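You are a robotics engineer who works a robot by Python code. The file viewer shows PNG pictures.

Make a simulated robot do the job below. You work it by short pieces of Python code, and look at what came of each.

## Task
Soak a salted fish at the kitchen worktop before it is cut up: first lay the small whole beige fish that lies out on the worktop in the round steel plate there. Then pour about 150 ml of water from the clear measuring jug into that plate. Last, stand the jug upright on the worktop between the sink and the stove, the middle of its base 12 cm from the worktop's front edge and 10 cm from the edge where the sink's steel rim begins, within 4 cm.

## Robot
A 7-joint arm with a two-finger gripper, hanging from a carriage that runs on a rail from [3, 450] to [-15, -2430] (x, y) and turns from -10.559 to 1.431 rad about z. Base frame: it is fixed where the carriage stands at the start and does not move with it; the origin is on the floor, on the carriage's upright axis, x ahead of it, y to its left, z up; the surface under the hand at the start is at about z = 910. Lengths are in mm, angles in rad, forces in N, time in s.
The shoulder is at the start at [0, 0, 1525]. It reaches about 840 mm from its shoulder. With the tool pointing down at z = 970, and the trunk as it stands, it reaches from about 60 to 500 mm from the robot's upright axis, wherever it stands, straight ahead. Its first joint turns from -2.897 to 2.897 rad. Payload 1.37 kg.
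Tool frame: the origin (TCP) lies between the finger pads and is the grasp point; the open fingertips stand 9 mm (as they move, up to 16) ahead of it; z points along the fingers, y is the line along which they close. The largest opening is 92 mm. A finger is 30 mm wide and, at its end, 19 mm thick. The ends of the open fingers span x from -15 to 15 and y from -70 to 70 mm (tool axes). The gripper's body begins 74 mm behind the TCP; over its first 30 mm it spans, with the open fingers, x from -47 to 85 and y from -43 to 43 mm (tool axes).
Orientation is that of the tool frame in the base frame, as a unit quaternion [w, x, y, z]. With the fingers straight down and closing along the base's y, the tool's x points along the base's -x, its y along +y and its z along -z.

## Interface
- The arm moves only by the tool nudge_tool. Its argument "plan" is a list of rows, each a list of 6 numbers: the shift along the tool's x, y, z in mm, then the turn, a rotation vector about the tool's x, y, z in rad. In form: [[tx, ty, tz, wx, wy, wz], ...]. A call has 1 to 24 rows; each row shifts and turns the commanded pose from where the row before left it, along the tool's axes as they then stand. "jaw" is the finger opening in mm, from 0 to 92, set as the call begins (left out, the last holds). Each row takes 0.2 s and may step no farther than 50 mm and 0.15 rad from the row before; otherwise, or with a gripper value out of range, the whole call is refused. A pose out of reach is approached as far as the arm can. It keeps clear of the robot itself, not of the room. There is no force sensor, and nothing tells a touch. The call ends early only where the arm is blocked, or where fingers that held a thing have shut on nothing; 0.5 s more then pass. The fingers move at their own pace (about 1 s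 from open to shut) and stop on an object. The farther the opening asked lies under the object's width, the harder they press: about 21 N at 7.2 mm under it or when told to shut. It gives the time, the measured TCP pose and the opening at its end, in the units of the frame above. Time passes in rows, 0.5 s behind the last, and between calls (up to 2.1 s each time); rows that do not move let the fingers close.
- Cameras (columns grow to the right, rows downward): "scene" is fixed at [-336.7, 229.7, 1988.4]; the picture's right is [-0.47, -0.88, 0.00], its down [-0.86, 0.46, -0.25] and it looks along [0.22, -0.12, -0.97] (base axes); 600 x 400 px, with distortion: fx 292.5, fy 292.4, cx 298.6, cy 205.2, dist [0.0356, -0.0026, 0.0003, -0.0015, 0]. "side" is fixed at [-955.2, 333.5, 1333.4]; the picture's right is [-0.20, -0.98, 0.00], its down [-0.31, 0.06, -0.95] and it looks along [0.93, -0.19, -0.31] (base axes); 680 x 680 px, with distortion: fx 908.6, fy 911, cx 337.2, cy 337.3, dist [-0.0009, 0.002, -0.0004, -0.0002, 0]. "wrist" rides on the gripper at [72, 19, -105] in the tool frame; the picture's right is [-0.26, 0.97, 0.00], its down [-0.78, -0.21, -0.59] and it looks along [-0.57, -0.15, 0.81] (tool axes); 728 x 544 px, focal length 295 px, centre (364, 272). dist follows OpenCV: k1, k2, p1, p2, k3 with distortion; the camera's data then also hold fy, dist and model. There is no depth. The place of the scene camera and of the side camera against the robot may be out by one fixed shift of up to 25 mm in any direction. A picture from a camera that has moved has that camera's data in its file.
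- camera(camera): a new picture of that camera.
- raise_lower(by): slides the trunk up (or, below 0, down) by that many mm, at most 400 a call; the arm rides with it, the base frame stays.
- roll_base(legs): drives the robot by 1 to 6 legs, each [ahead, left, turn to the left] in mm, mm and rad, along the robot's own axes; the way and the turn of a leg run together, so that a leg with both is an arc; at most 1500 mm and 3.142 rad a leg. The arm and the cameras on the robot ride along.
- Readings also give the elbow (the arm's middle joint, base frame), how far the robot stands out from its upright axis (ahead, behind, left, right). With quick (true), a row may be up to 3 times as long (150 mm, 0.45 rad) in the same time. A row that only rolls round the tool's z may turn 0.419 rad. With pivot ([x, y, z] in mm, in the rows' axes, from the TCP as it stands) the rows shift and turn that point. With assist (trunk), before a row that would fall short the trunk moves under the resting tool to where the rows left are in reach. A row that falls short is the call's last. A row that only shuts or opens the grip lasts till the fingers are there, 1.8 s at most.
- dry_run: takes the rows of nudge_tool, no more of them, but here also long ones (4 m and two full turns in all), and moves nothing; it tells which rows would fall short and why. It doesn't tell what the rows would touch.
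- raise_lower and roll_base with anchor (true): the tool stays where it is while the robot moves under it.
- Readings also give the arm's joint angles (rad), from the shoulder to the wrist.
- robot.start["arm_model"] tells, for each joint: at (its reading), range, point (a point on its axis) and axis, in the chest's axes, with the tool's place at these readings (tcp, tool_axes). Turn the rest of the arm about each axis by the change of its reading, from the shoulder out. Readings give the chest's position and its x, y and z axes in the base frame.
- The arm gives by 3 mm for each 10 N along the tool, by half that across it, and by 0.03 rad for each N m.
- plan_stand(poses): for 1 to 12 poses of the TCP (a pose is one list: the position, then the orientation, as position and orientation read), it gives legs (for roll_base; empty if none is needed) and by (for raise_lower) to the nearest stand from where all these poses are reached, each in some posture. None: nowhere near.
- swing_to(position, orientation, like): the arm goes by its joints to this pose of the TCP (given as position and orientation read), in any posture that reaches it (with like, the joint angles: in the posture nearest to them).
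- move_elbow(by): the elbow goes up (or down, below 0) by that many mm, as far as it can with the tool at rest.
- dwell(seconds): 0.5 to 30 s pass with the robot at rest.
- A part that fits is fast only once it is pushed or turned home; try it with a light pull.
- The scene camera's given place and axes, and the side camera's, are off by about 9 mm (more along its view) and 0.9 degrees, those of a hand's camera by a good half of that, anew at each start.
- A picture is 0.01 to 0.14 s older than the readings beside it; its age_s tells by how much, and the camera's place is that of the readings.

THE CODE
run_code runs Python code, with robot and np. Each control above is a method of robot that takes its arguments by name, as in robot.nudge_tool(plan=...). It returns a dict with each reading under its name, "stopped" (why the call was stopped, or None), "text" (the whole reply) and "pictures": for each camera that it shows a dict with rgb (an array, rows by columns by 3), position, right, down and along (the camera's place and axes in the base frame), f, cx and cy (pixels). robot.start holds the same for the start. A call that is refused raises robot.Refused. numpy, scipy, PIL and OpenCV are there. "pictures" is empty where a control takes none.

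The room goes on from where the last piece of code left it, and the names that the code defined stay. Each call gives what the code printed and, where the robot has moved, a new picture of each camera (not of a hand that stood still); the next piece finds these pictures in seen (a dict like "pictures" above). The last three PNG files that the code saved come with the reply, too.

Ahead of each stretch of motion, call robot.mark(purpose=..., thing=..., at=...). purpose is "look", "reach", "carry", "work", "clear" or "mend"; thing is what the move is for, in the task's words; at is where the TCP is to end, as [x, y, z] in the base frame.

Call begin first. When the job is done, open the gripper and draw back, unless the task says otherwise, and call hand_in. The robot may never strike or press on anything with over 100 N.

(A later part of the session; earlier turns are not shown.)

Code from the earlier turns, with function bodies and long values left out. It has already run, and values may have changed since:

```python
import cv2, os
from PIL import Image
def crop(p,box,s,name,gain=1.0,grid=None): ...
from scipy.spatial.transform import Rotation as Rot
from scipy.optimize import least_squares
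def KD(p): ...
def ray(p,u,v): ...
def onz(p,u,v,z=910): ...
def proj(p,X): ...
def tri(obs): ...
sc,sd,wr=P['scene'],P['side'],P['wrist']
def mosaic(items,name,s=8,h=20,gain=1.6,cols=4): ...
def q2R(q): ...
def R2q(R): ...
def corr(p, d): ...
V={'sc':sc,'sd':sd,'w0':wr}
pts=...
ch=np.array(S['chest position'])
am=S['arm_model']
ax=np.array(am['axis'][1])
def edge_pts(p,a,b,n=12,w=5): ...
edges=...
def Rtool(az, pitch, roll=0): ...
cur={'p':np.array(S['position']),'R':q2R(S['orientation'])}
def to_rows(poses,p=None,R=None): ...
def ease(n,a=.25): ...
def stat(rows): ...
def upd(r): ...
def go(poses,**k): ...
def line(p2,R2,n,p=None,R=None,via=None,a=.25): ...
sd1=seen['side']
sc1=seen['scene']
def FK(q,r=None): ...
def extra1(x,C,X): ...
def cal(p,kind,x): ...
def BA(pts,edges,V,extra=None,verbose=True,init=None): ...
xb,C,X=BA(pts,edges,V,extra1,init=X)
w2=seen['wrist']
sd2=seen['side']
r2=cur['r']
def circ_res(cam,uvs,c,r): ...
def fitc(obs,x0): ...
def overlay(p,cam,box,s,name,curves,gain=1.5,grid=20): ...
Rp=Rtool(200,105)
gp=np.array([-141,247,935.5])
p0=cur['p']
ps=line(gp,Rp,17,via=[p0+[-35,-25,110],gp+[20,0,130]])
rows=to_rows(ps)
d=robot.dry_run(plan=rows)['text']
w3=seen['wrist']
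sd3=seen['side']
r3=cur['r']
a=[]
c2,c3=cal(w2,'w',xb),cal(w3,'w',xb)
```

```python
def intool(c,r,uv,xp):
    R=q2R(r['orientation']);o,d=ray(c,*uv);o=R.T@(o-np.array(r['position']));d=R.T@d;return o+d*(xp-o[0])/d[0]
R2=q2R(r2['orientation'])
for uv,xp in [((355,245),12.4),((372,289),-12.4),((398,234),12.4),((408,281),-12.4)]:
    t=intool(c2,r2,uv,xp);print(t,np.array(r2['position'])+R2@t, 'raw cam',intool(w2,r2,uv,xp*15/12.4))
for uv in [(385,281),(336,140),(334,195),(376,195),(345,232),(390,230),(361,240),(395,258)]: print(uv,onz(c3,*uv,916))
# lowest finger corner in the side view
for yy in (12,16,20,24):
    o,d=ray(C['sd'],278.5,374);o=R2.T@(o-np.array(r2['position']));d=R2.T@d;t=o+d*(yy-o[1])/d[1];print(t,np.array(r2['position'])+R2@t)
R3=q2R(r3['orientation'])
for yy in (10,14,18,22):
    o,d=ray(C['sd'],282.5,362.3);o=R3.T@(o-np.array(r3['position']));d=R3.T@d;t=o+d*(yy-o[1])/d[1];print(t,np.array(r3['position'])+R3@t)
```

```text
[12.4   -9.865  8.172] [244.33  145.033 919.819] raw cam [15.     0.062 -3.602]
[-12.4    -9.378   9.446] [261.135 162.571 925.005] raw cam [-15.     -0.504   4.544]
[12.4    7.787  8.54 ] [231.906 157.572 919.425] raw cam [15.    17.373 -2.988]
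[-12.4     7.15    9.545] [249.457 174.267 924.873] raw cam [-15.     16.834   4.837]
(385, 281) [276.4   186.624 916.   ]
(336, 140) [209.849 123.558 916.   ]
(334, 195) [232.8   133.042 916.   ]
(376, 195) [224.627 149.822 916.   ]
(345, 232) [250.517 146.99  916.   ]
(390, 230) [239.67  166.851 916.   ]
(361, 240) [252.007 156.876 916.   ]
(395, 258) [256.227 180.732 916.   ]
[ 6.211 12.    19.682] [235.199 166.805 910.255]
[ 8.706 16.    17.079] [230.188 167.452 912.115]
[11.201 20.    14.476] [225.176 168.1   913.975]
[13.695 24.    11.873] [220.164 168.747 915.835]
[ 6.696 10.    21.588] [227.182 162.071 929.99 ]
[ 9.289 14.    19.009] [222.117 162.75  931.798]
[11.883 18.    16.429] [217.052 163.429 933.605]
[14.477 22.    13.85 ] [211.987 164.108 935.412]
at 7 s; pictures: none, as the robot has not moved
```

```python
Rg=Rtool(223.5,97.5);g=np.array([246,157.5,926.])
robot.mark(purpose='mend',thing='small whole beige fish',at=g.tolist())
r=go(line(g,Rg,6,via=[g+[0,0,22]]),jaw=40)
r=upd(robot.nudge_tool(plan=[[0]*6],jaw=8))
w4=robot.camera(camera='wrist')['pictures']['wrist'];sd4=robot.camera(camera='side')['pictures']['side'];r4=r
crop(w4,(290,190,470,320),6,'a.png',2.2,10);crop(sd4,(250,340,335,390),10,'b.png',2.0,10)
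```

```text
6 rows; max step 6.6 0.028
time: 8.3
position: [247.2, 157.4, 927.4]
orientation: [0.06, -0.37, 0.927, 0.022]
grip_width: 40.9
joint angles: [-0.782, -0.599, 0.836, 1.087, -0.003, -1.194, 0.021]
elbow: [-13.0, -12.8, 1252.7]
joints allow a turn about the tool's z of: [2.967, -2.967]
trunk travel left (down, up): [-564.0, 96.0]
robot x, y, heading: [2.3, 2.1, 0.002]
stands out: [286.0, 145.0, 229.0, 144.0]
chest position: [0.3, -0.2, 1526.0]
chest axes: [[1.0, 0.0, -0.0001], [0.0, 1.0, -0.0001], [0.0001, 0.0001, 1.0]]
time: 9.3
position: [245.8, 158.5, 925.5]
orientation: [0.059, -0.371, 0.927, 0.024]
grip_width: 15.5
joint angles: [-0.782, -0.597, 0.836, 1.084, -0.002, -1.196, 0.023]
elbow: [-13.0, -12.8, 1252.7]
joints allow a turn about the tool's z of: [2.967, -2.967]
trunk travel left (down, up): [-564.0, 96.0]
robot x, y, heading: [2.3, 2.1, 0.002]
stands out: [286.0, 145.0, 229.0, 144.0]
chest position: [0.4, -0.0, 1525.9]
chest axes: [[1.0, 0.0, 0.0], [0.0, 1.0, 0.0001], [0.0, -0.0001, 1.0]]
at 9 s; pictures: scene, wrist, side, a.png, b.png
```

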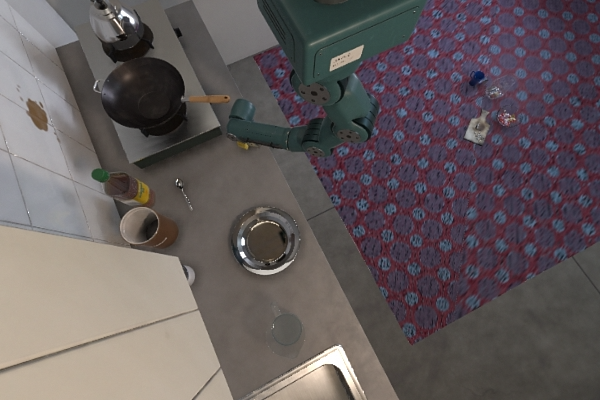

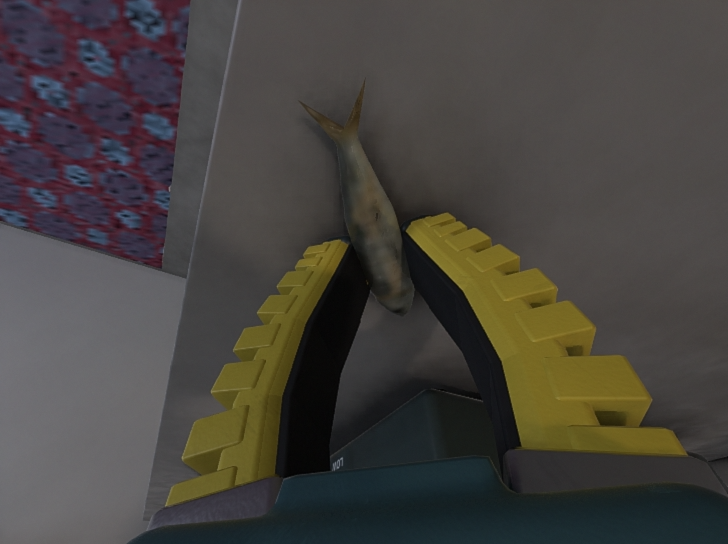

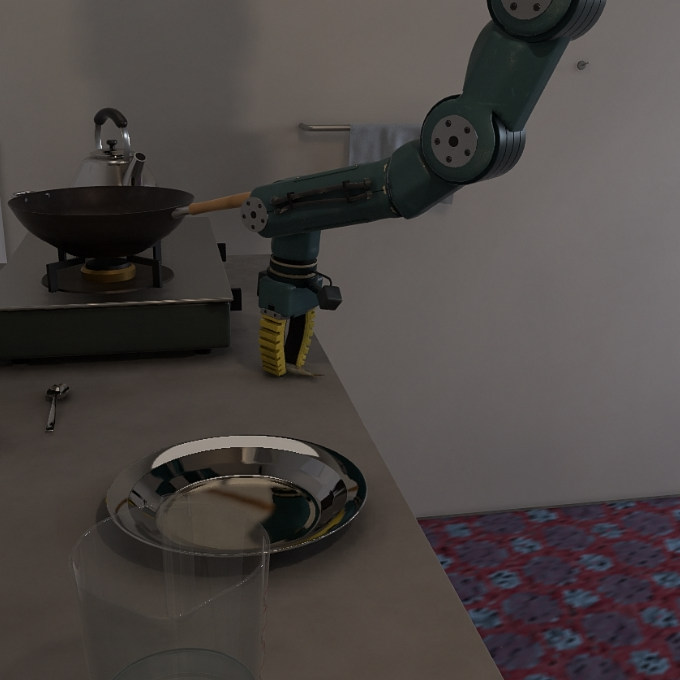

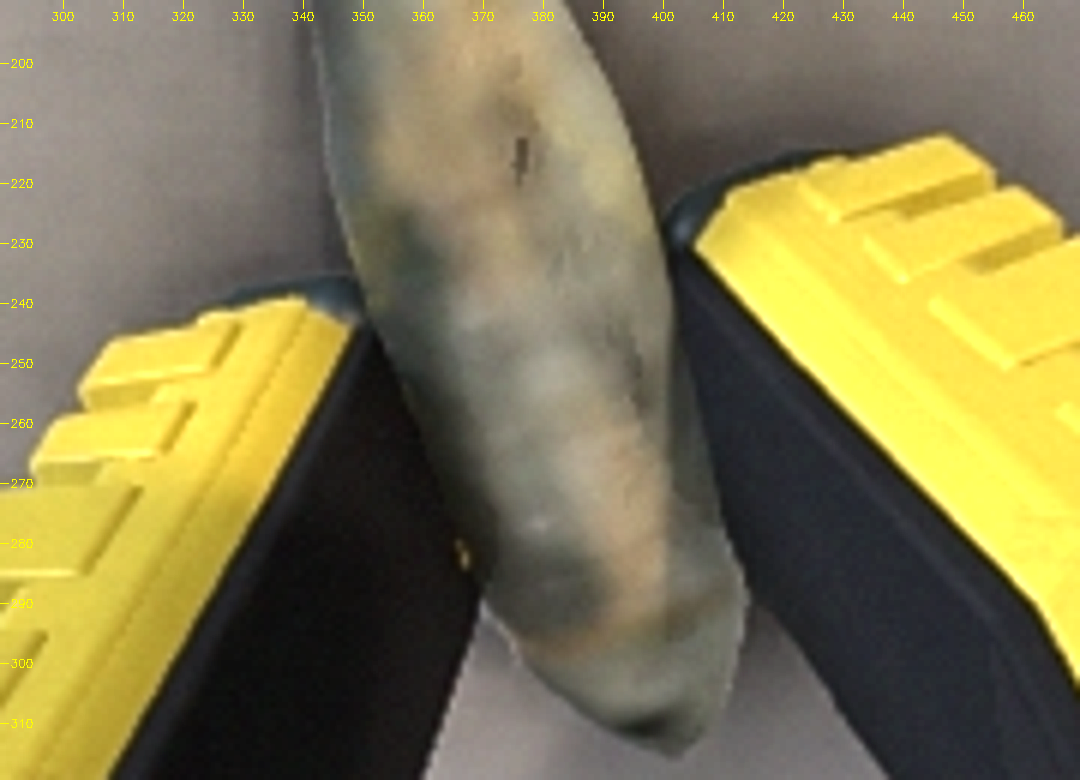

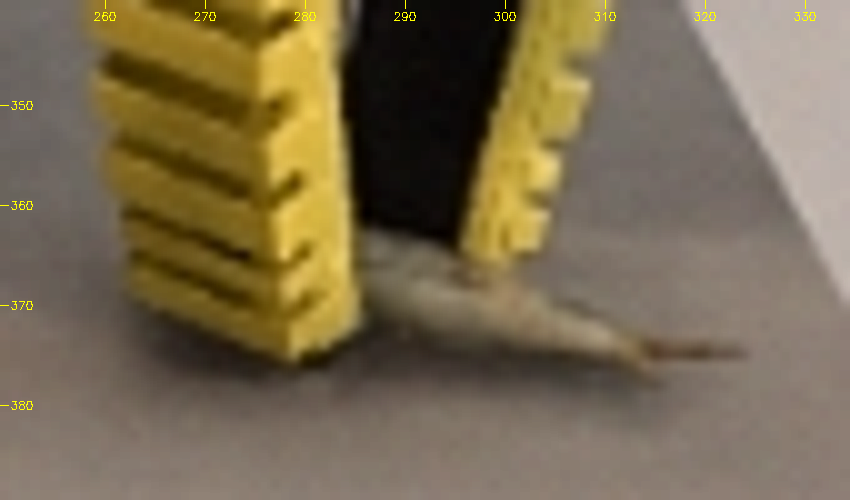

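```python
Rp=Rtool(200,97.5);gp=np.array([-142,248,929.5])
p0=cur['p']
ps=line(gp,Rp,18,via=[p0+[-35,-30,110],gp+[20,0,135]],a=.3)
rows=to_rows(ps);d=robot.dry_run(plan=rows)['text'];print(d)
if 'every row' in d:
    robot.mark(purpose='carry',thing='small whole beige fish',at=gp.tolist())
    r=go(ps)
    crop(robot.camera(camera='side')['pictures']['side'],(170,450,330,550),7,'a.png',1.5,10)
```

```text
every row is in reach
18 rows; max step 37.3 0.033
time: 13.2
position: [-143.4, 248.0, 930.1]
orientation: [0.067, -0.173, 0.983, 0.012]
grip_width: 14.3
joint angles: [-2.402, -0.469, 0.787, 1.007, -0.12, -1.391, 2.077]
elbow: [-7.8, 8.6, 1252.5]
joints allow a turn about the tool's z of: [0.873, -5.061]
trunk travel left (down, up): [-564.0, 96.0]
robot x, y, heading: [2.3, 2.1, 0.002]
stands out: [286.0, 260.0, 291.0, 128.0]
chest position: [0.5, -0.1, 1526.0]
chest axes: [[1.0, 0.0, 0.0001], [0.0, 1.0, 0.0], [-0.0001, 0.0, 1.0]]
at 13 s; pictures: scene, wrist, side, a.png
```

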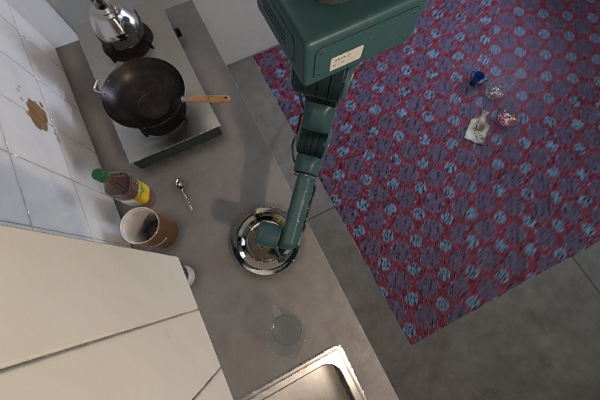

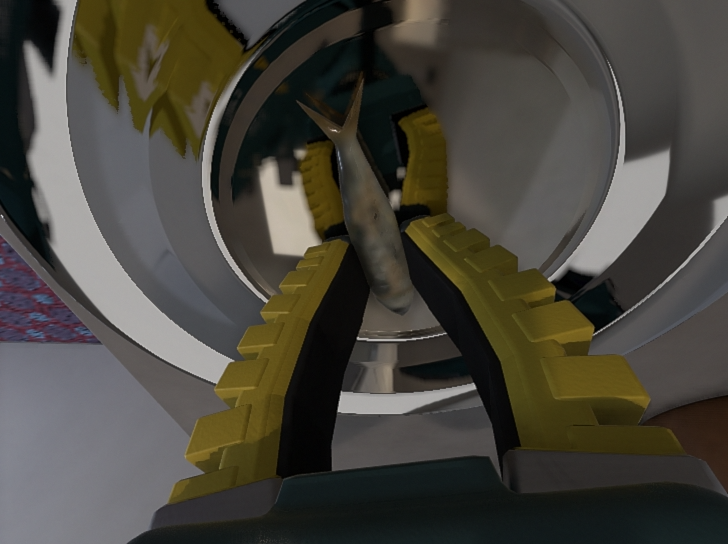

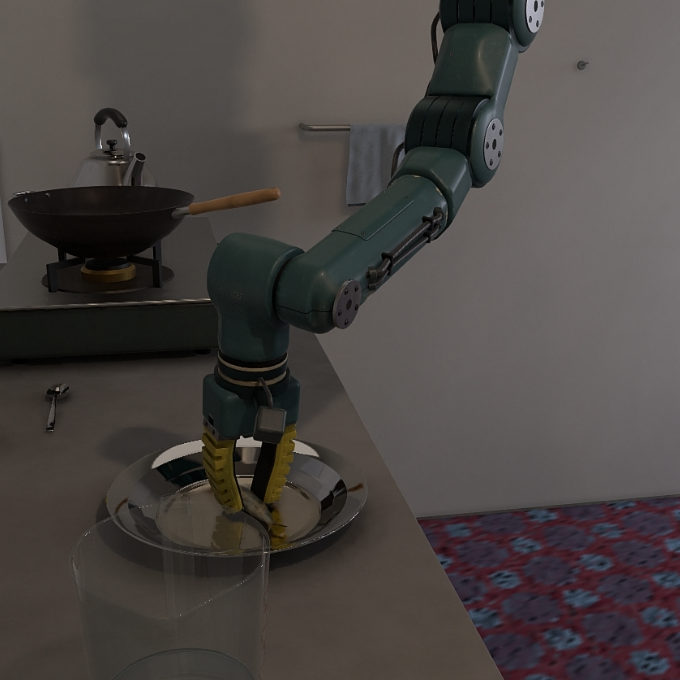

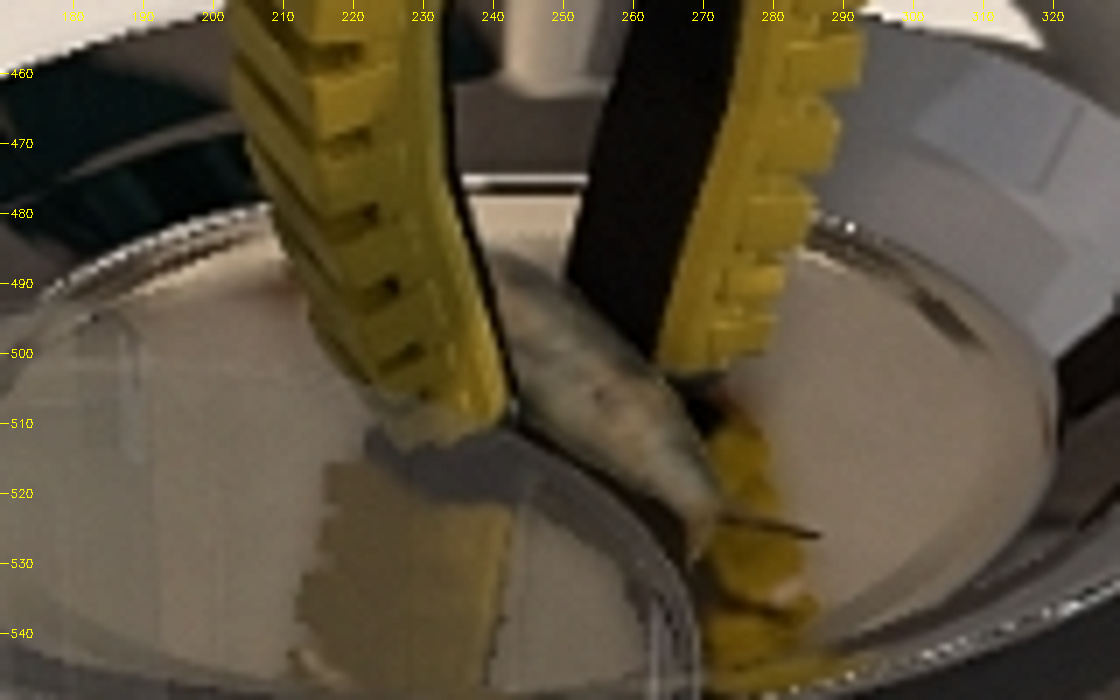

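```python
w5=seen['wrist'];sd5=seen['side'];sc5=seen['scene'];r5=cur['r']
sdm=dict(sd);sdm['rgb']=np.mean([p['rgb'].astype(float) for p in (sd,sd1,sd2,sd3,sd4)],0)
scm=dict(sc);scm['rgb']=np.mean([p['rgb'].astype(float) for p in (sc,sc1,sc5)],0)
def enh(p,box,s,name,sig=10,k=7,grid=10,curves=(),cam=None):
    a=p['rgb'].astype(np.float32);b=a-cv2.GaussianBlur(a,(0,0),sig)
    q={'rgb':np.clip(128+127*np.tanh(b*k/127),0,255).astype(np.uint8)}
    overlay(q,cam,box,s,name,curves,1.0,grid)
enh(sdm,(55,480,285,680),5,'a.png',8,9)
enh(scm,(255,292,315,365),14,'b.png',8,9,5)
```

```text
at 13 s; pictures: a.png, b.png
```

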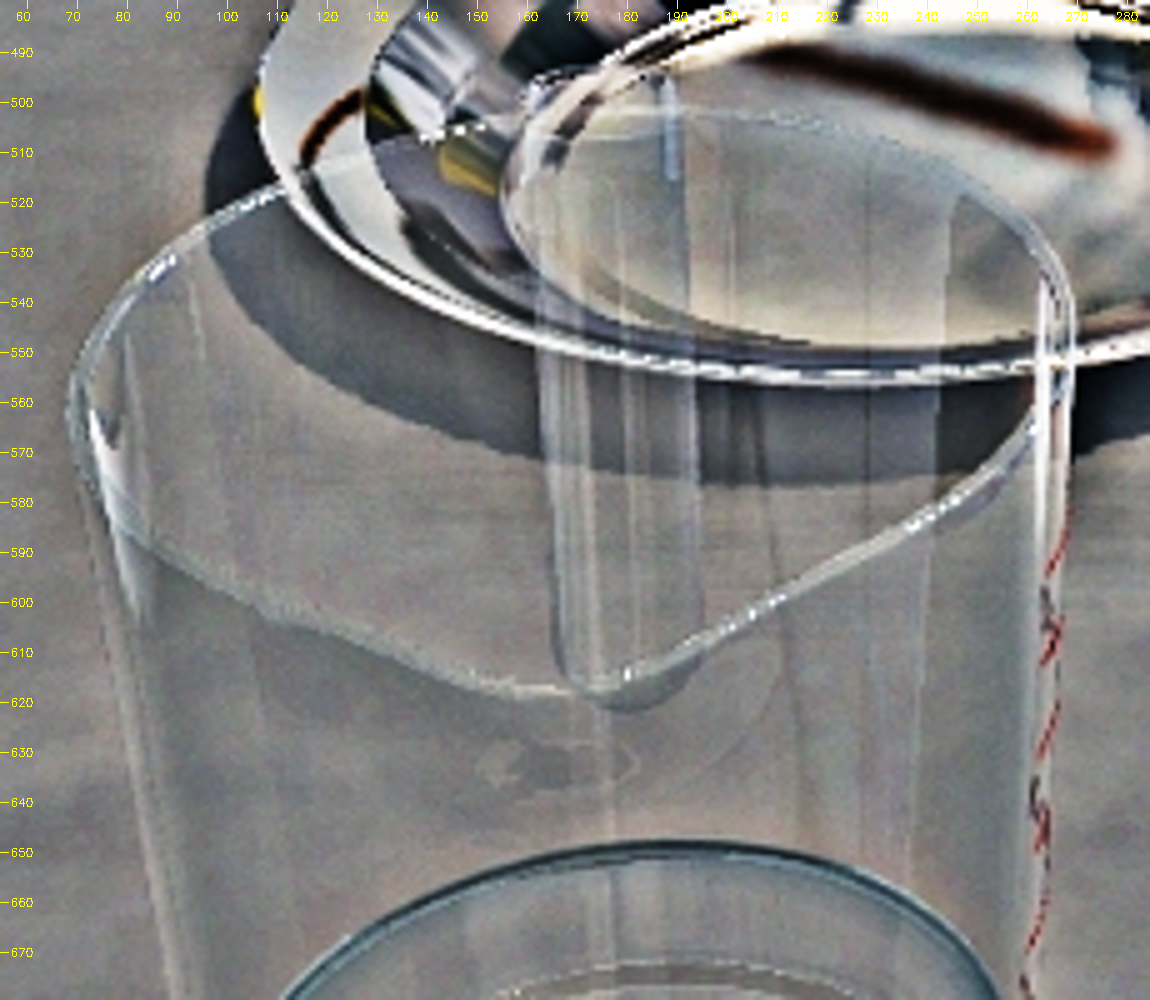

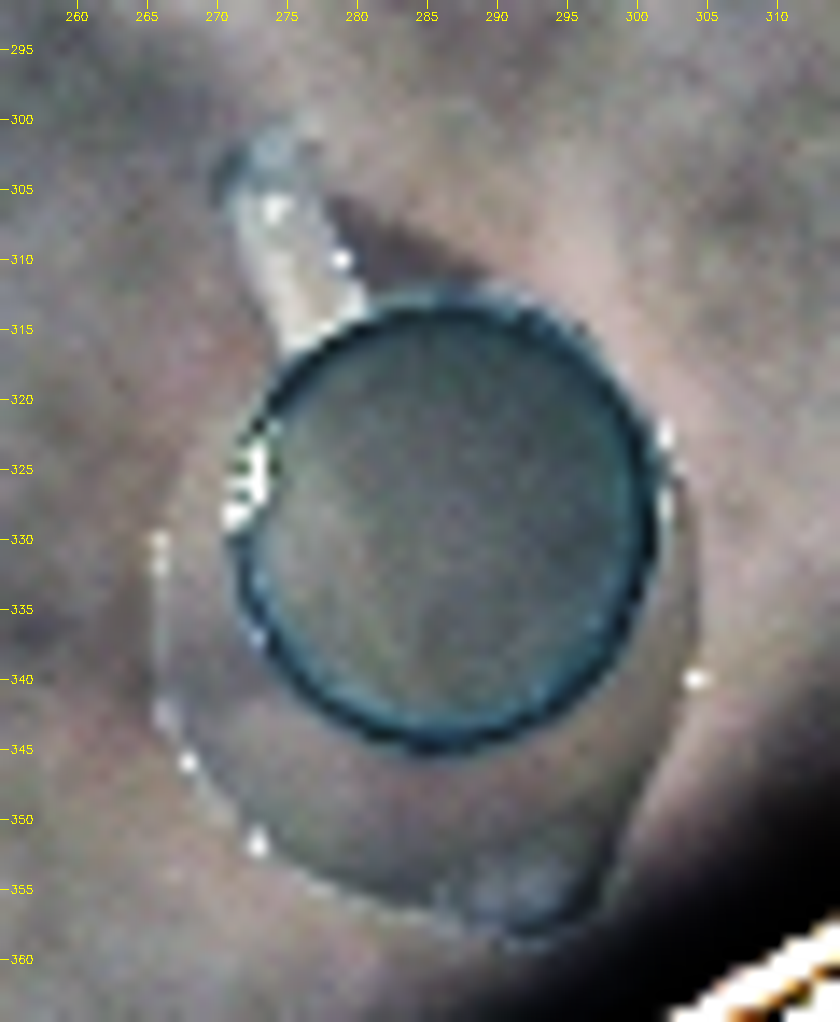

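```python
def unz(box,s,L): return [(box[0]+x/s-.5,box[1]+y/s-.5) for x,y in L]
bs=(55,480,285,680);bc=(255,292,315,365)
rim_sd=unz(bs,5,[(67,410),(80,355),(130,283),(200,222),(285,180),(400,140),(680,108),(850,126),(960,167),(1040,230),(1076,320)])
rim_sc=unz(bc,14,[(153,600),(155,700),(172,480),(205,425),(703,600),(690,500),(668,425),(184,768)])
wat_sd=unz(bs,5,[(280,997),(350,935),(450,884),(560,853),(700,839),(820,853),(920,900),(975,955),(1001,997)])
wat_sc=unz(bc,14,[(232,540),(445,303),(659,520),(430,756),(292,372),(597,368),(598,685),(290,693)])
rimc=fitc([(C['sd'],rim_sd),(C['sc'],rim_sc)],[-445,320,1060,60]);print('rim',rimc)
watc=fitc([(C['sd'],wat_sd),(C['sc'],wat_sc)],[-445,320,950,50]);print('water',watc)
def onx(p,u,v,x):
    o,d=ray(p,u,v);return o+d*(x-o[0])/d[0]
print('floor far edge',[onx(C['sd'],192,672,x) for x in(-395,-400)])
for uv in [(270,303.5),(277,300.5),(275,316.5),(281,313.5)]: print('handle sc',onz(C['sc'],*uv,1030))
for uv in [(160,497),(190,496),(175,492.5),(166,610),(195,605),(181,622),(163,560),(193.5,560)]: print('handle sd',uv,onx(C['sd'],*uv,-352))
print('sink',[onz(C['sc'],*uv,911) for uv in [(240,397),(290,369.5),(332,345),(366,399)]])
print('edge',[onz(C['sc'],*uv) for uv in edges['sc'][3:6]],onz(C['sd'],*edges['sd'][-1]))
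```

```text
rim (array([-450.448,  321.924, 1057.196,   59.795]), np.float64(2.2943014543995233))
water (array([-451.991,  322.539,  950.034,   50.341]), np.float64(0.764318141359098))
floor far edge [array([-395.   ,  312.853,  923.59 ]), array([-400.   ,  312.909,  927.456])]
handle sc [-352.249  327.061 1030.   ]
handle sc [-354.271  303.64  1030.   ]
handle sc [-393.77   329.681 1030.   ]
handle sc [-394.465  309.29  1030.   ]
handle sd (160, 497) [-352.     328.586 1040.808]
handle sd (190, 496) [-352.    307.55 1039.6 ]
handle sd (175, 492.5) [-352.     317.954 1043.359]
handle sd (166, 610) [-352.     329.076  947.576]
handle sd (195, 605) [-352.     307.697  949.206]
handle sd (181, 622) [-352.     318.617  935.819]
handle sd (163, 560) [-352.     329.1    989.861]
handle sd (193.5, 560) [-352.     307.227  987.405]
sink [array([-569.579,  549.649,  911.   ]), array([-573.555,  370.216,  911.   ]), array([-572.505,  209.753,  911.   ]), array([-762.176,  187.712,  911.   ])]
edge [array([-376.569,   89.865,  910.   ]), array([-488.908,   91.125,  910.   ]), array([-595.43 ,   91.592,  910.   ])] [-416.525   90.517  910.   ]
at 13 s; pictures: none, as the robot has not moved
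```

```python
Rv=Rtool(167,22);pv=np.array([-262,248,1045.])
psv=line(pv,Rv,14,via=[cur['p']+[0,0,100]])
Rh=Rtool(176.5,3);ph=np.array([-357,318,1015.])
ps2=line(ph,Rh,3,pv,Rv)
rows=to_rows(psv+ps2+[(ph+[0,0,70],Rh),(np.array([0,280,1090.]),Rtool(176.5,20)),(np.array([-70,275,1130.]),Rtool(176.5,60)),(np.array([-90,275,1135.]),Rtool(176.5,95)),(np.array([-50,275,1100.]),Rtool(176.5,10)),(np.array([-378,205,1085.]),Rh),(np.array([-378,205,1015.]),Rh)])
stat(to_rows(psv));print(robot.dry_run(plan=rows)['text'])
lim=np.array(am['range'])
def IK(p,R,q0):
    q0=np.clip(q0,lim[:,0]+1e-3,lim[:,1]-1e-3)
    def f(q):
        a,B,_=FK(q);return np.r_[a-p,200*Rot.from_matrix(B.T@R).as_rotvec(),2*(q-q0)]
    s=least_squares(f,q0,bounds=(lim[:,0],lim[:,1]));return s.x,np.abs(s.fun[:6]).max()
q=np.array(cur['r']['joint angles'])
for p_,R_ in psv+ps2:
    q,e=IK(p_,R_,q);J=FK(q)[2];print(q,round(e,1),J[5][0],J[5][0]-93*J[5][1])
```

```text
14 rows; max step 17.4 0.135
every row is in reach
[-2.394 -0.481  0.793  1.021 -0.11  -1.384  2.076] 0.0 [-167.862  237.911 1154.016] [-228.959  168.498 1144.12 ]
[-2.364 -0.524  0.818  1.072 -0.069 -1.379  2.057] 0.0 [-156.312  239.013 1162.513] [-220.488  172.003 1156.18 ]
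[-2.312 -0.587  0.853  1.149  0.001 -1.368  2.026] 0.0 [-137.8    240.33  1175.174] [-206.387  177.522 1175.249]
[-2.241 -0.659  0.89   1.243  0.106 -1.352  1.987] 0.0 [-114.013  241.069 1189.524] [-187.075  184.372 1199.343]
[-2.174 -0.715  0.915  1.319  0.218 -1.334  1.954] 0.0 [ -93.497  240.506 1199.525] [-168.872  189.874 1219.626]
[-2.114 -0.756  0.929  1.379  0.335 -1.31   1.928] 0.0 [ -76.873  238.653 1204.657] [-152.394  193.772 1235.174]
[-2.064 -0.785  0.932  1.422  0.454 -1.276  1.907] 0.0 [ -64.349  235.542 1204.54 ] [-138.041  196.076 1245.294]
[-2.024 -0.803  0.923  1.45   0.576 -1.231  1.888] 0.0 [ -55.798  231.231 1199.154] [-125.934  197.08  1249.786]
[-1.996 -0.809  0.904  1.463  0.702 -1.173  1.865] 0.0 [ -50.994  225.797 1188.867] [-116.01   197.23  1248.915]
[-1.978 -0.805  0.875  1.464  0.835 -1.106  1.832] 0.0 [ -49.796  219.339 1174.282] [-108.136  197.021 1243.183]
[-1.97  -0.789  0.835  1.452  0.979 -1.034  1.785] 0.0 [ -52.173  211.974 1156.092] [-102.139  196.975 1233.082]
[-1.97  -0.768  0.799  1.438  1.092 -0.982  1.739] 0.0 [ -56.081  206.231 1141.277] [ -98.878  197.355 1223.366]
[-1.972 -0.752  0.774  1.426  1.164 -0.951  1.706] 0.0 [ -59.322  202.618 1131.778] [ -97.283  197.852 1216.543]
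[-1.973 -0.746  0.766  1.422  1.189 -0.941  1.694] 0.0 [ -60.553  201.388 1128.519] [ -96.805  198.073 1214.098]
[-1.961 -0.548  0.669  1.278  1.337 -0.98   1.56 ] 0.0 [ -78.803  230.048 1100.046] [-104.65   236.234 1189.168]
[-1.957 -0.193  0.457  1.013  1.565 -1.057  1.322] 0.0 [-110.547  274.207 1056.272] [-121.16   298.881 1145.309]
[-1.961  0.153  0.21   0.758  1.728 -1.143  1.099] 0.0 [-134.721  304.261 1026.725] [-136.479  346.737 1109.44 ]
at 13 s; pictures: scene, wrist, side
```

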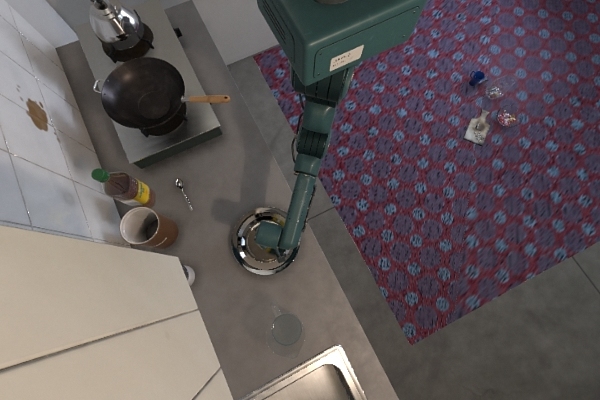

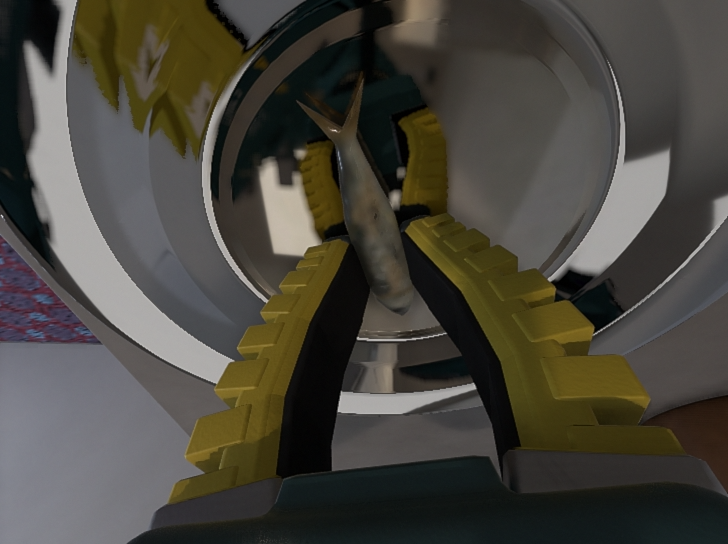

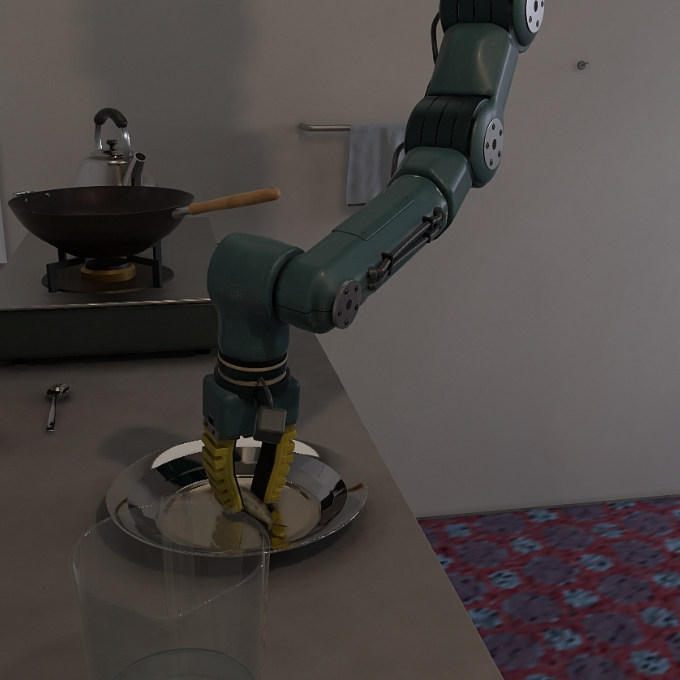

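```python
robot.mark(purpose='clear',thing='small whole beige fish',at=cur['p'].tolist())
r=upd(robot.nudge_tool(plan=[[0]*6],jaw=48))
robot.mark(purpose='reach',thing='clear measuring jug',at=ph.tolist())
r=go(line(pv,Rv,14,via=[cur['p']+[0,0,105]]))
w6=robot.camera(camera='wrist')['pictures']['wrist'];r6=r;c6=cal(w6,'w',xb)
print(proj(c6,[[-451,322,1057],[-451,322,910],[-352,318,1040]]))
```

```text
time: 14.9
position: [-143.6, 247.1, 929.4]
orientation: [0.065, -0.174, 0.983, 0.011]
grip_width: 48.9
joint angles: [-2.402, -0.469, 0.787, 1.007, -0.12, -1.389, 2.077]
elbow: [-7.8, 8.6, 1252.5]
joints allow a turn about the tool's z of: [0.873, -5.061]
trunk travel left (down, up): [-564.0, 96.0]
robot x, y, heading: [2.3, 2.1, 0.002]
stands out: [286.0, 260.0, 295.0, 128.0]
chest position: [0.4, -0.1, 1525.9]
chest axes: [[1.0, 0.0, 0.0], [0.0, 1.0, 0.0], [0.0, 0.0, 1.0]]
14 rows; max step 17.6 0.135
time: 17.9
position: [-261.2, 249.2, 1043.1]
orientation: [-0.555, 0.095, 0.824, 0.067]
grip_width: 48.9
joint angles: [-1.97, -0.75, 0.775, 1.415, 1.187, -0.935, 1.691]
elbow: [26.4, -62.5, 1254.7]
joints allow a turn about the tool's z of: [1.396, -4.712]
trunk travel left (down, up): [-564.0, 96.0]
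robot x, y, heading: [2.3, 2.1, 0.002]
stands out: [286.0, 291.0, 294.0, 180.0]
chest position: [0.4, -0.1, 1525.9]
chest axes: [[1.0, 0.0, 0.0], [0.0, 1.0, 0.0001], [0.0, -0.0001, 1.0]]
[[380.385  18.186]
 [407.214 177.005]
 [440.426 106.159]]
at 18 s; pictures: scene, wrist, side
```

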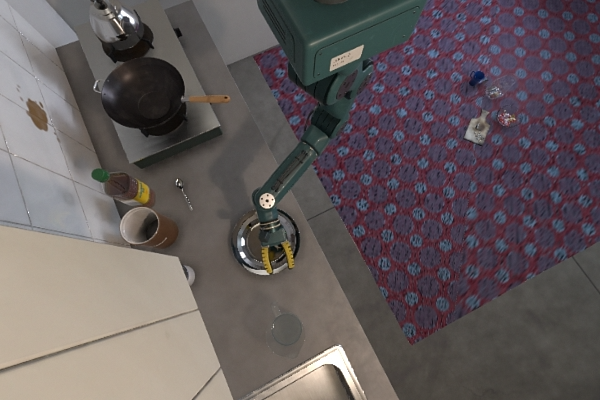

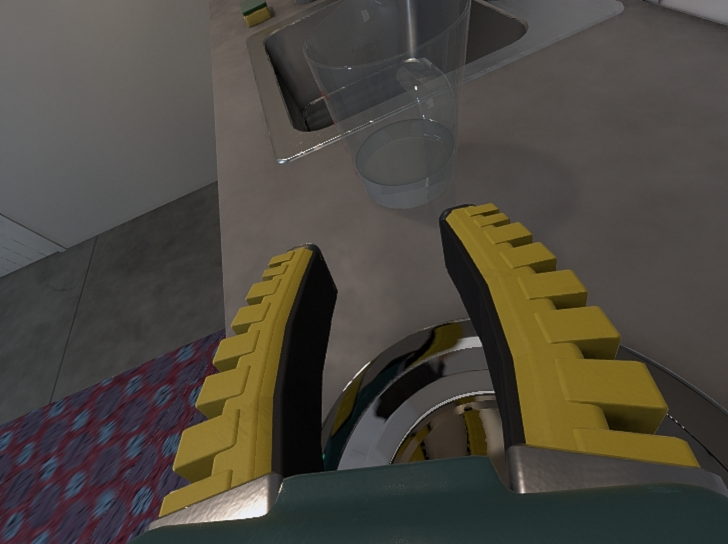

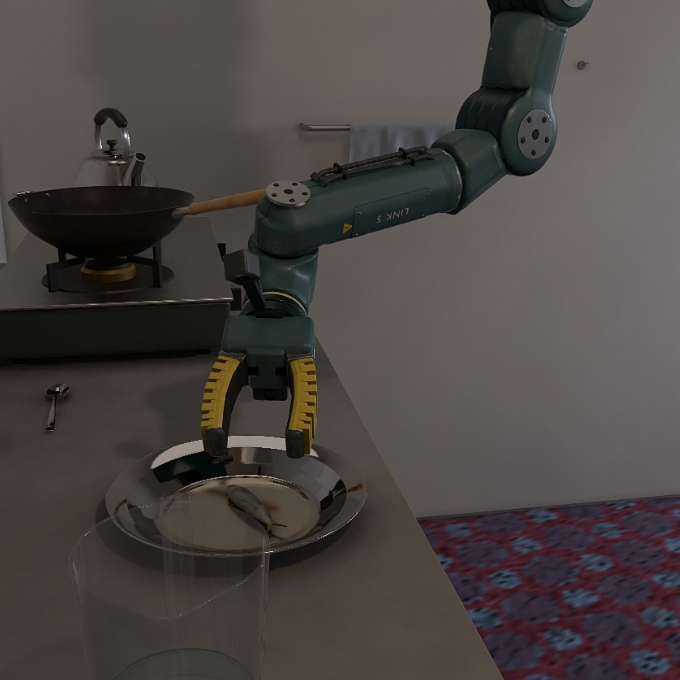

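```python
sd6=seen['side'];sc6=seen['scene']
def circle(c,r,n=120):
    t=np.linspace(0,2*np.pi,n,endpoint=False);return np.array(c)+r*np.c_[np.cos(t),np.sin(t),0*t]
b6=(290,0,490,220)
enh(w6,b6,5,'a.png',10,7,10)
crop(w6,(340,45,470,215),7,'b.png',2.2,10)
mosaic([(sd6,287,193),(sc6,266,200),(sd6,536,134),(sd6,214,441),(sd6,295,443),(w6,281,161),(sc6,338,350),(sc6,280,266)],'c.png')
```

```text
at 18 s; pictures: a.png, b.png, c.png
```

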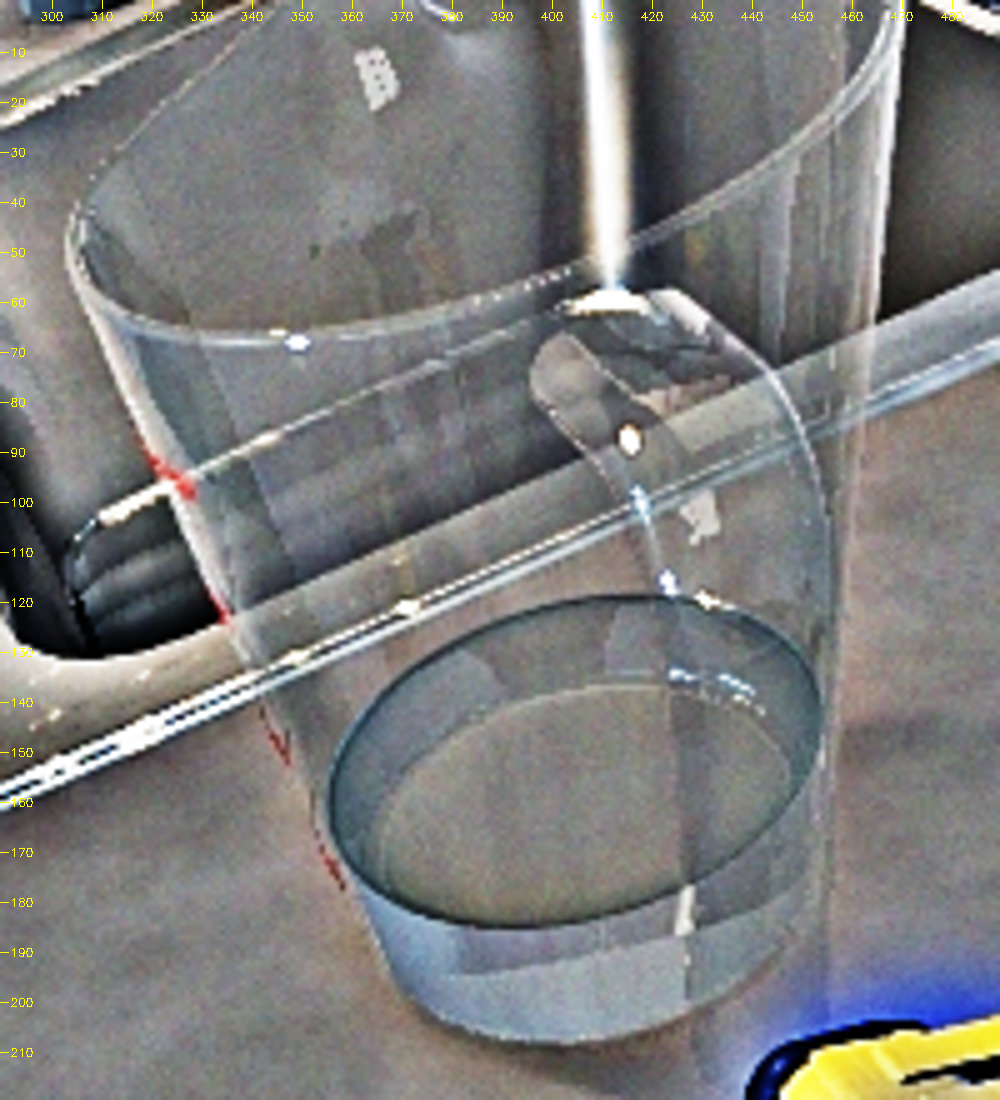

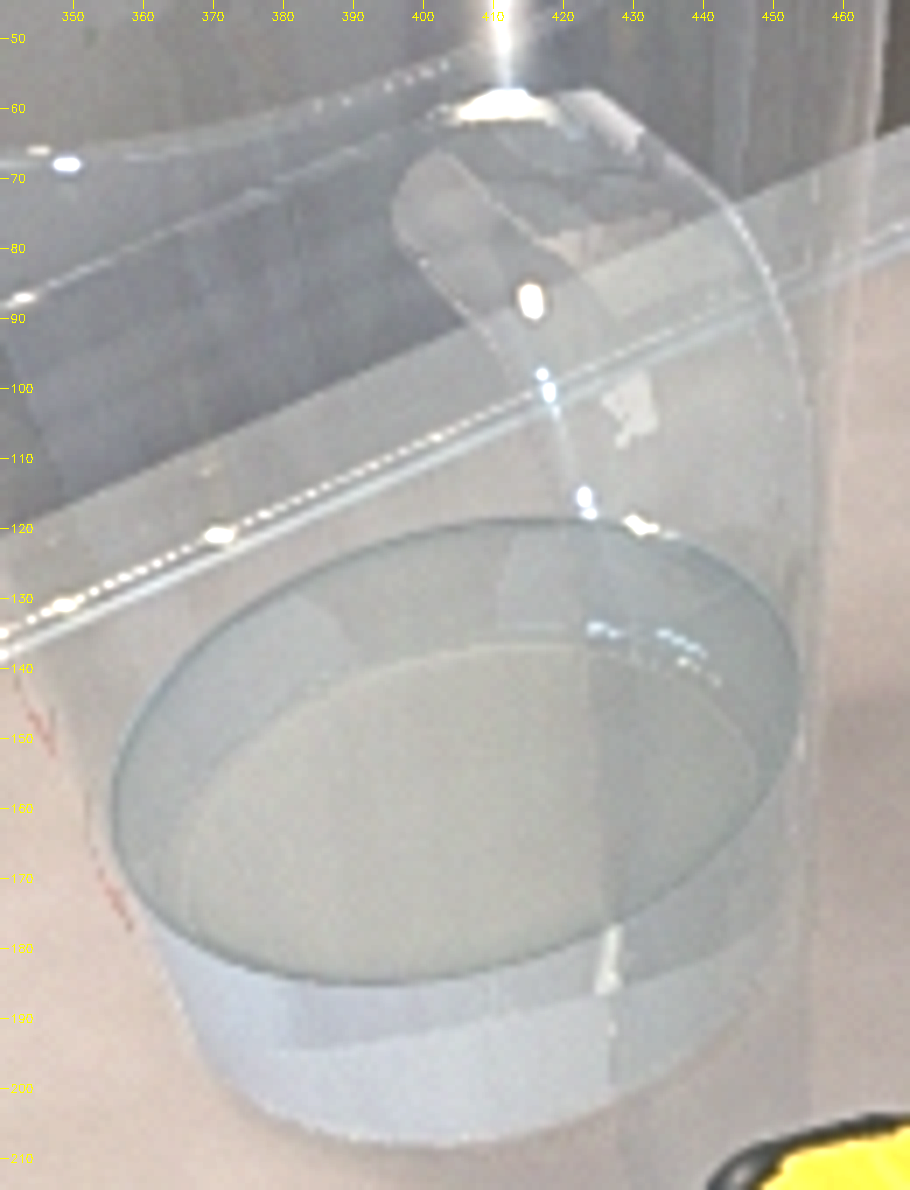

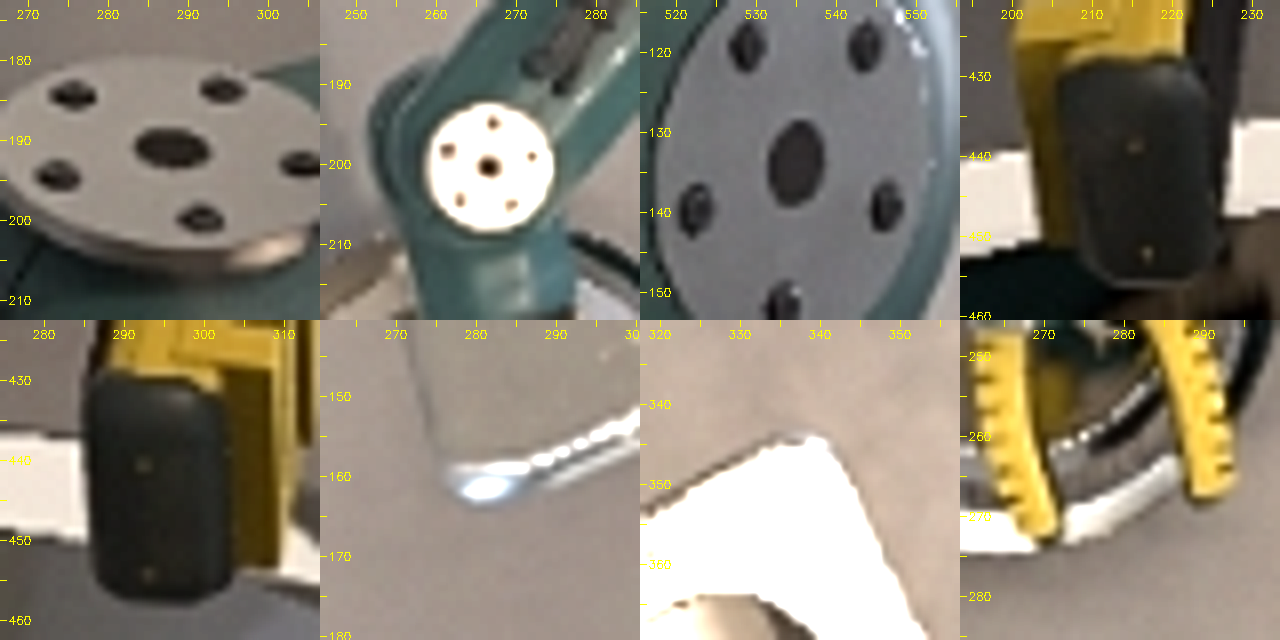

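```python
V['w6']=w6
edges['w6']=edge_pts(w6,(210,15),(225,320),8,3)
pts['e6c']={'sd':(288,191),'sc':(266.6,200.3)};pts['e4c']={'sd':(535,134)}
pts['tip6']={'sd':(255.3,443),'sc':(280.3,270.8)}
J6=FK(r6['joint angles'],r6)[2];p6=np.array(r6['position']);R6=q2R(r6['orientation'])
wat_w6=unz((340,45),7,[(110,800),(135,735),(200,655),(300,588),(420,535),(545,516),(650,528),(740,572),(790,640),(801,720),(770,795),(700,868),(610,925),(500,968),(380,986),(270,977),(180,938),(125,870)])
rim_w6=unz(b6,5,[(66,245),(85,285),(140,330),(220,345),(298,346),(400,327),(500,297),(580,270),(700,213),(800,148),(870,80),(897,20),(100,175),(170,100),(240,38)])
bot_w6=unz((340,45),7,[(215,1070),(260,1112),(330,1140),(430,1150),(520,1138),(600,1110),(690,1060),(750,1010)])
flo_w6=unz((340,45),7,[(180,810),(230,745),(320,685),(420,655),(530,642),(620,648),(700,680)])
flo_sd=unz(bs,5,[(505,990),(600,968),(690,960),(780,968),(850,990)])
sink_w6=[(290,163.5),(310,154.3),(371,124.5),(440,93),(480,74)]
plate_obs=[('w0',[(144,40),(162,110),(206,173),(295,210),(350,198),(392,150),(406.5,75),(397,15)]),('sd',[(105.7,500),(240,434.3),(367.5,490),(225,556.5),(150,544.5),(330,533.5)]),('sc',[(231.3,240),(266,206.3),(300.3,240),(265,274.5)])]
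init=dict(X)
for k,v in {'J':(-451,322,950),'Jr':(1057,59.5,50.3),'Jb':(47,913,46),'P':(-149,256,938),'Pr':(125,-573,0)}.items(): pts[k]={};init[k]=np.array(v,float)
def extra2(x,C,X):
    r=extra1(x,C,X)
    for n,i,m in(('e6c',5,'e6'),('e4c',3,'e4')):
        r+=list(np.cross(X[n]-J6[i][0],J6[i][1])/1.5)+[((X[n]-J6[i][0])@J6[i][1]-(X[m]-ch-am['point'][i])@ax)/1.5]
    r+=list((R6.T@(X['tip6']-p6)-[0,0,14.5])/[1,.7,1.5])
    jx,jy,wz=X['J'];rz,rr,wr_=X['Jr'];br,fz,fr=X['Jb']
    for k,u,s in(('sd',wat_sd,.5),('sc',wat_sc,1.2),('w6',wat_w6,.6)): r+=list(np.array(circ_res(C[k],u,np.array([jx,jy,wz]),wr_))/s)
    for k,u,s in(('sd',rim_sd,1),('sc',rim_sc,2),('w6',rim_w6,1.2)): r+=list(np.array(circ_res(C[k],u,np.array([jx,jy,rz]),rr))/s)
    r+=list(np.array(circ_res(C['w6'],bot_w6,np.array([jx,jy,x[21]+1]),br))/1)
    r+=list(np.array(circ_res(C['w6'],flo_w6,np.array([jx,jy,fz]),fr))/1)+list(np.array(circ_res(C['sd'],flo_sd,np.array([jx,jy,fz]),fr))/1)
    for k,u in plate_obs: r+=list(np.array(circ_res(C[k],u,X['P'],X['Pr'][0]))/1.5)
    r+=[X['Pr'][1]+573,X['Pr'][2]]
    return r
xb,C,X=BA(pts,edges,V,extra2,init=init)
c6=C['w6']
print('sink w6',[onz(c6,*u,910) for u in sink_w6])
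print('sink sc',[onz(C['sc'],*uv,910) for uv in [(240,397),(290,369.5),(332,345)]])
print('edge',[onz(c6,*u,910) for u in edges['w6']])
```

```text
cost 59.90882231673753 323 max 3.3594424792081767
[-1.995 -1.089 -1.728 -0.001  0.001 -0.019]
[ 2.701 -0.344 -1.106  0.01  -0.    -0.009]
[-7.356 -1.262 10.693  0.001 -0.01   0.002]
[ 10.745 -12.28   10.806 911.302  88.125  -0.006]
[-0.003  0.007  0.215  2.548  0.003 -0.001]
stove [ 306.601  221.44  1002.415] {'sc': [-0.0, -0.2], 'sd': [0.1, -0.7], 'w0': [0.1, -0.9], 'w1': [0.0, -0.1]}
head [273.708 186.122 916.24 ] {'sc': [0.1, 0.1], 'sd': [0.2, -0.3], 'w0': [0.1, -0.2], 'w1': [0.0, 0.2]}
fork [208.824 122.889 917.098] {'sc': [0.8, 0.1], 'sd': [-0.9, -0.3], 'w0': [0.9, 0.6], 'w1': [-0.1, -0.2]}
spoonb [205.559 459.29  918.458] {'sc': [0.2, 0.4], 'sd': [0.1, 0.5], 'w0': [0.3, 1.3]}
spoone [ 81.717 458.122 913.347] {'sd': [-0.4, -0.1], 'w0': [-0.4, 0.0]}
corner [992.702  82.901 911.253] {'sc': [-0.0, 0.1], 'sd': [0.1, 0.3], 'w1': [-1.1, 0.6]}
wok [ 285.717  156.045 1153.554] {'sc': [-0.1, 0.0], 'sd': [0.2, 0.0]}
e4 [ -65.733   38.219 1316.608] {'sc': [0.1, -0.0], 'sd': [-0.1, 0.1]}
e3 [ -12.566  -92.732 1391.625] {'sd': [-0.0, -0.0]}
e6 [-168.973  296.947 1408.607] {'sc': [-0.0, -0.1]}
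spout [-518.083  327.359 1052.435] {'sc': [-0.4, 0.2], 'sd': [0.3, 0.0]}
tipmid [ -91.741  336.333 1175.833] {'sd': [0.0, -0.4]}
flange [ -83.896  336.112 1331.391] {'sd': [-0.2, 0.0]}
camb [-162.053  357.068 1306.131] {'sc': [-0.3, 0.1], 'sd': [0.4, 0.0]}
e4b [-100.189  -33.257 1280.902] {'sd': [-0.2, 0.1]}
e6b [ 115.806  152.653 1209.349] {'sd': [0.3, -0.1], 'sc': [-0.3, 0.2]}
fa [247.433 113.581 983.13 ] {'w1': [-0.1, -0.0], 'sd': [-0.5, 0.5]}
fb [263.331 130.349 991.237] {'w1': [-0.6, 0.6], 'sd': [-0.2, 0.3]}
fc [209.445 152.149 983.43 ] {'w1': [-0.3, -0.3]}
fd [225.794 168.293 991.667] {'w1': [-0.2, -0.0]}
e6c [ -96.931  198.059 1214.683] {'sd': [0.2, 0.0], 'sc': [-0.3, 0.1]}
e4c [ -14.793  -80.001 1257.116] {'sd': [-0.3, 0.1]}
tip6 [-274.423  252.181 1039.011] {'sd': [-0.6, 1.1], 'sc': [0.1, -0.9]}
J [-450.942  321.638  947.392] {}
Jr [1055.222   59.963   49.989] {}
Jb [ 47.564 927.919  48.913] {}
P [-148.016  256.034  937.406] {}
Pr [ 125.092 -573.       0.   ] {}
sink w6 [array([-570.905,  199.118,  910.   ]), array([-571.198,  229.178,  910.   ]), array([-575.658,  321.33 ,  910.   ]), array([-575.688,  422.538,  910.   ]), array([-577.144,  481.044,  910.   ])]
sink sc [array([-567.958,  548.425,  910.   ]), array([-571.88 ,  369.379,  910.   ]), array([-570.794,  209.233,  910.   ])]
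edge [array([-1449.357,    97.365,   910.   ]), array([-1090.005,    93.483,   910.   ]), array([-860.566,   91.928,  910.   ]), array([-702.125,   90.749,  910.   ]), array([-586.045,   90.101,  910.   ]), array([-497.343,   89.93 ,  910.   ]), array([-427.687,   89.485,  910.   ]), array([-371.402,   89.28 ,  910.   ])]
at 18 s; pictures: none, as the robot has not moved
```

```python
jc=X['J'][:2].copy();ZT=xb[21]
def rout(z): return 47.8+(60-47.8)*(z-911)/(1055.2-911)
def oncone(c,u,v):
    o,d=ray(c,u,v);t=np.linspace(50,900,8500);Y=o+t[:,None]*d;f=np.hypot(*(Y[:,:2]-jc).T)-rout(Y[:,2])
    i=np.where(np.diff(np.sign(f))!=0)[0]
    if len(i)==0:i=[f.argmin()]
    return [(round(Y[k,2],1),round(np.degrees(np.arctan2(*(Y[k,:2]-jc)[::-1]))),round(f[k],1)) for k in i]
from scipy import ndimage as ni
def reds(p,c,box,th):
    a=p['rgb'].astype(float);R_=a[...,0]-(a[...,1]+a[...,2])/2;R_=R_-ni.median_filter(R_,11);m=np.zeros(R_.shape,bool);m[box[1]:box[3],box[0]:box[2]]=1
    L,n=ni.label((R_>th)&m,np.ones((3,3)))
    for i in range(1,n+1):
        vv,uu=np.where(L==i)
        if len(uu)>2: print(len(uu),(uu.mean().round(1),vv.mean().round(1)),(vv.min(),vv.max()),np.array(oncone(c,uu.mean(),vv.mean())).tolist())
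    return R_
Ra=reds(sdm,C['sd'],(255,550,275,680),3);print();Rb=reds(w6,c6,(305,60,375,200),4)
crop({'rgb':np.repeat(np.clip(Ra*15,0,255).astype(np.uint8)[...,None],3,2)},(240,540,290,680),7,'a.png',1,10)
crop(w6,(300,70,390,200),8,'b.png',2.2,10)
overlay(w6,c6,b6,5,'c.png',[(circle([*jc,947.4],50),(255,0,0)),(circle([*jc,928],48.9),(0,255,0)),(circle([*jc,912],47.6),(255,255,0)),(circle([*jc,1055.2],60),(255,0,255))],2)
```

```text
5 (np.float64(273.2), np.float64(550.6)) (np.int64(550), np.int64(551)) [[1052.9, -100.0, 1.9]]
9 (np.float64(265.3), np.float64(552.1)) (np.int64(551), np.int64(553)) [[1062.5, -117.0, 0.0], [1040.7, -81.0, -0.0]]
19 (np.float64(265.7), np.float64(590.8)) (np.int64(586), np.int64(594)) [[1030.5, -108.0, 0.0], [1018.8, -91.0, -0.0]]
23 (np.float64(265.1), np.float64(608.0)) (np.int64(604), np.int64(612)) [[1015.7, -105.0, 0.0], [1008.9, -94.0, -0.0]]
14 (np.float64(263.9), np.float64(627.3)) (np.int64(624), np.int64(631)) [[998.9, -100.0, 0.0], [997.8, -99.0, -0.0]]
14 (np.float64(263.1), np.float64(645.9)) (np.int64(643), np.int64(649)) [[984.6, -100.0, 0.4]]
8 (np.float64(261.4), np.float64(666.9)) (np.int64(665), np.int64(668)) [[968.9, -100.0, 0.4]]

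62 (np.float64(323.8), np.float64(94.5)) (np.int64(88), np.int64(100)) [[1030.6, -81.0, 0.0], [1020.5, -103.0, -0.0]]
21 (np.float64(315.0), np.float64(101.2)) (np.int64(99), np.int64(104)) [[1024.6, -90.0, 7.6]]
32 (np.float64(333.4), np.float64(121.2)) (np.int64(117), np.int64(125)) [[1002.7, -92.0, 0.9]]
7 (np.float64(348.7), np.float64(130.6)) (np.int64(130), np.int64(131)) [[1005.7, -62.0, 0.0], [971.5, -126.0, -0.0]]
5 (np.float64(337.8), np.float64(135.4)) (np.int64(135), np.int64(136)) [[989.4, -91.0, 2.6]]
7 (np.float64(317.0), np.float64(146.0)) (np.int64(145), np.int64(147)) [[992.0, -87.0, 23.6]]
13 (np.float64(345.6), np.float64(149.2)) (np.int64(147), np.int64(152)) [[973.4, -92.0, 1.5]]
6 (np.float64(355.5), np.float64(172.5)) (np.int64(171), np.int64(174)) [[944.7, -91.0, 2.3]]
at 18 s; pictures: a.png, b.png, c.png
```

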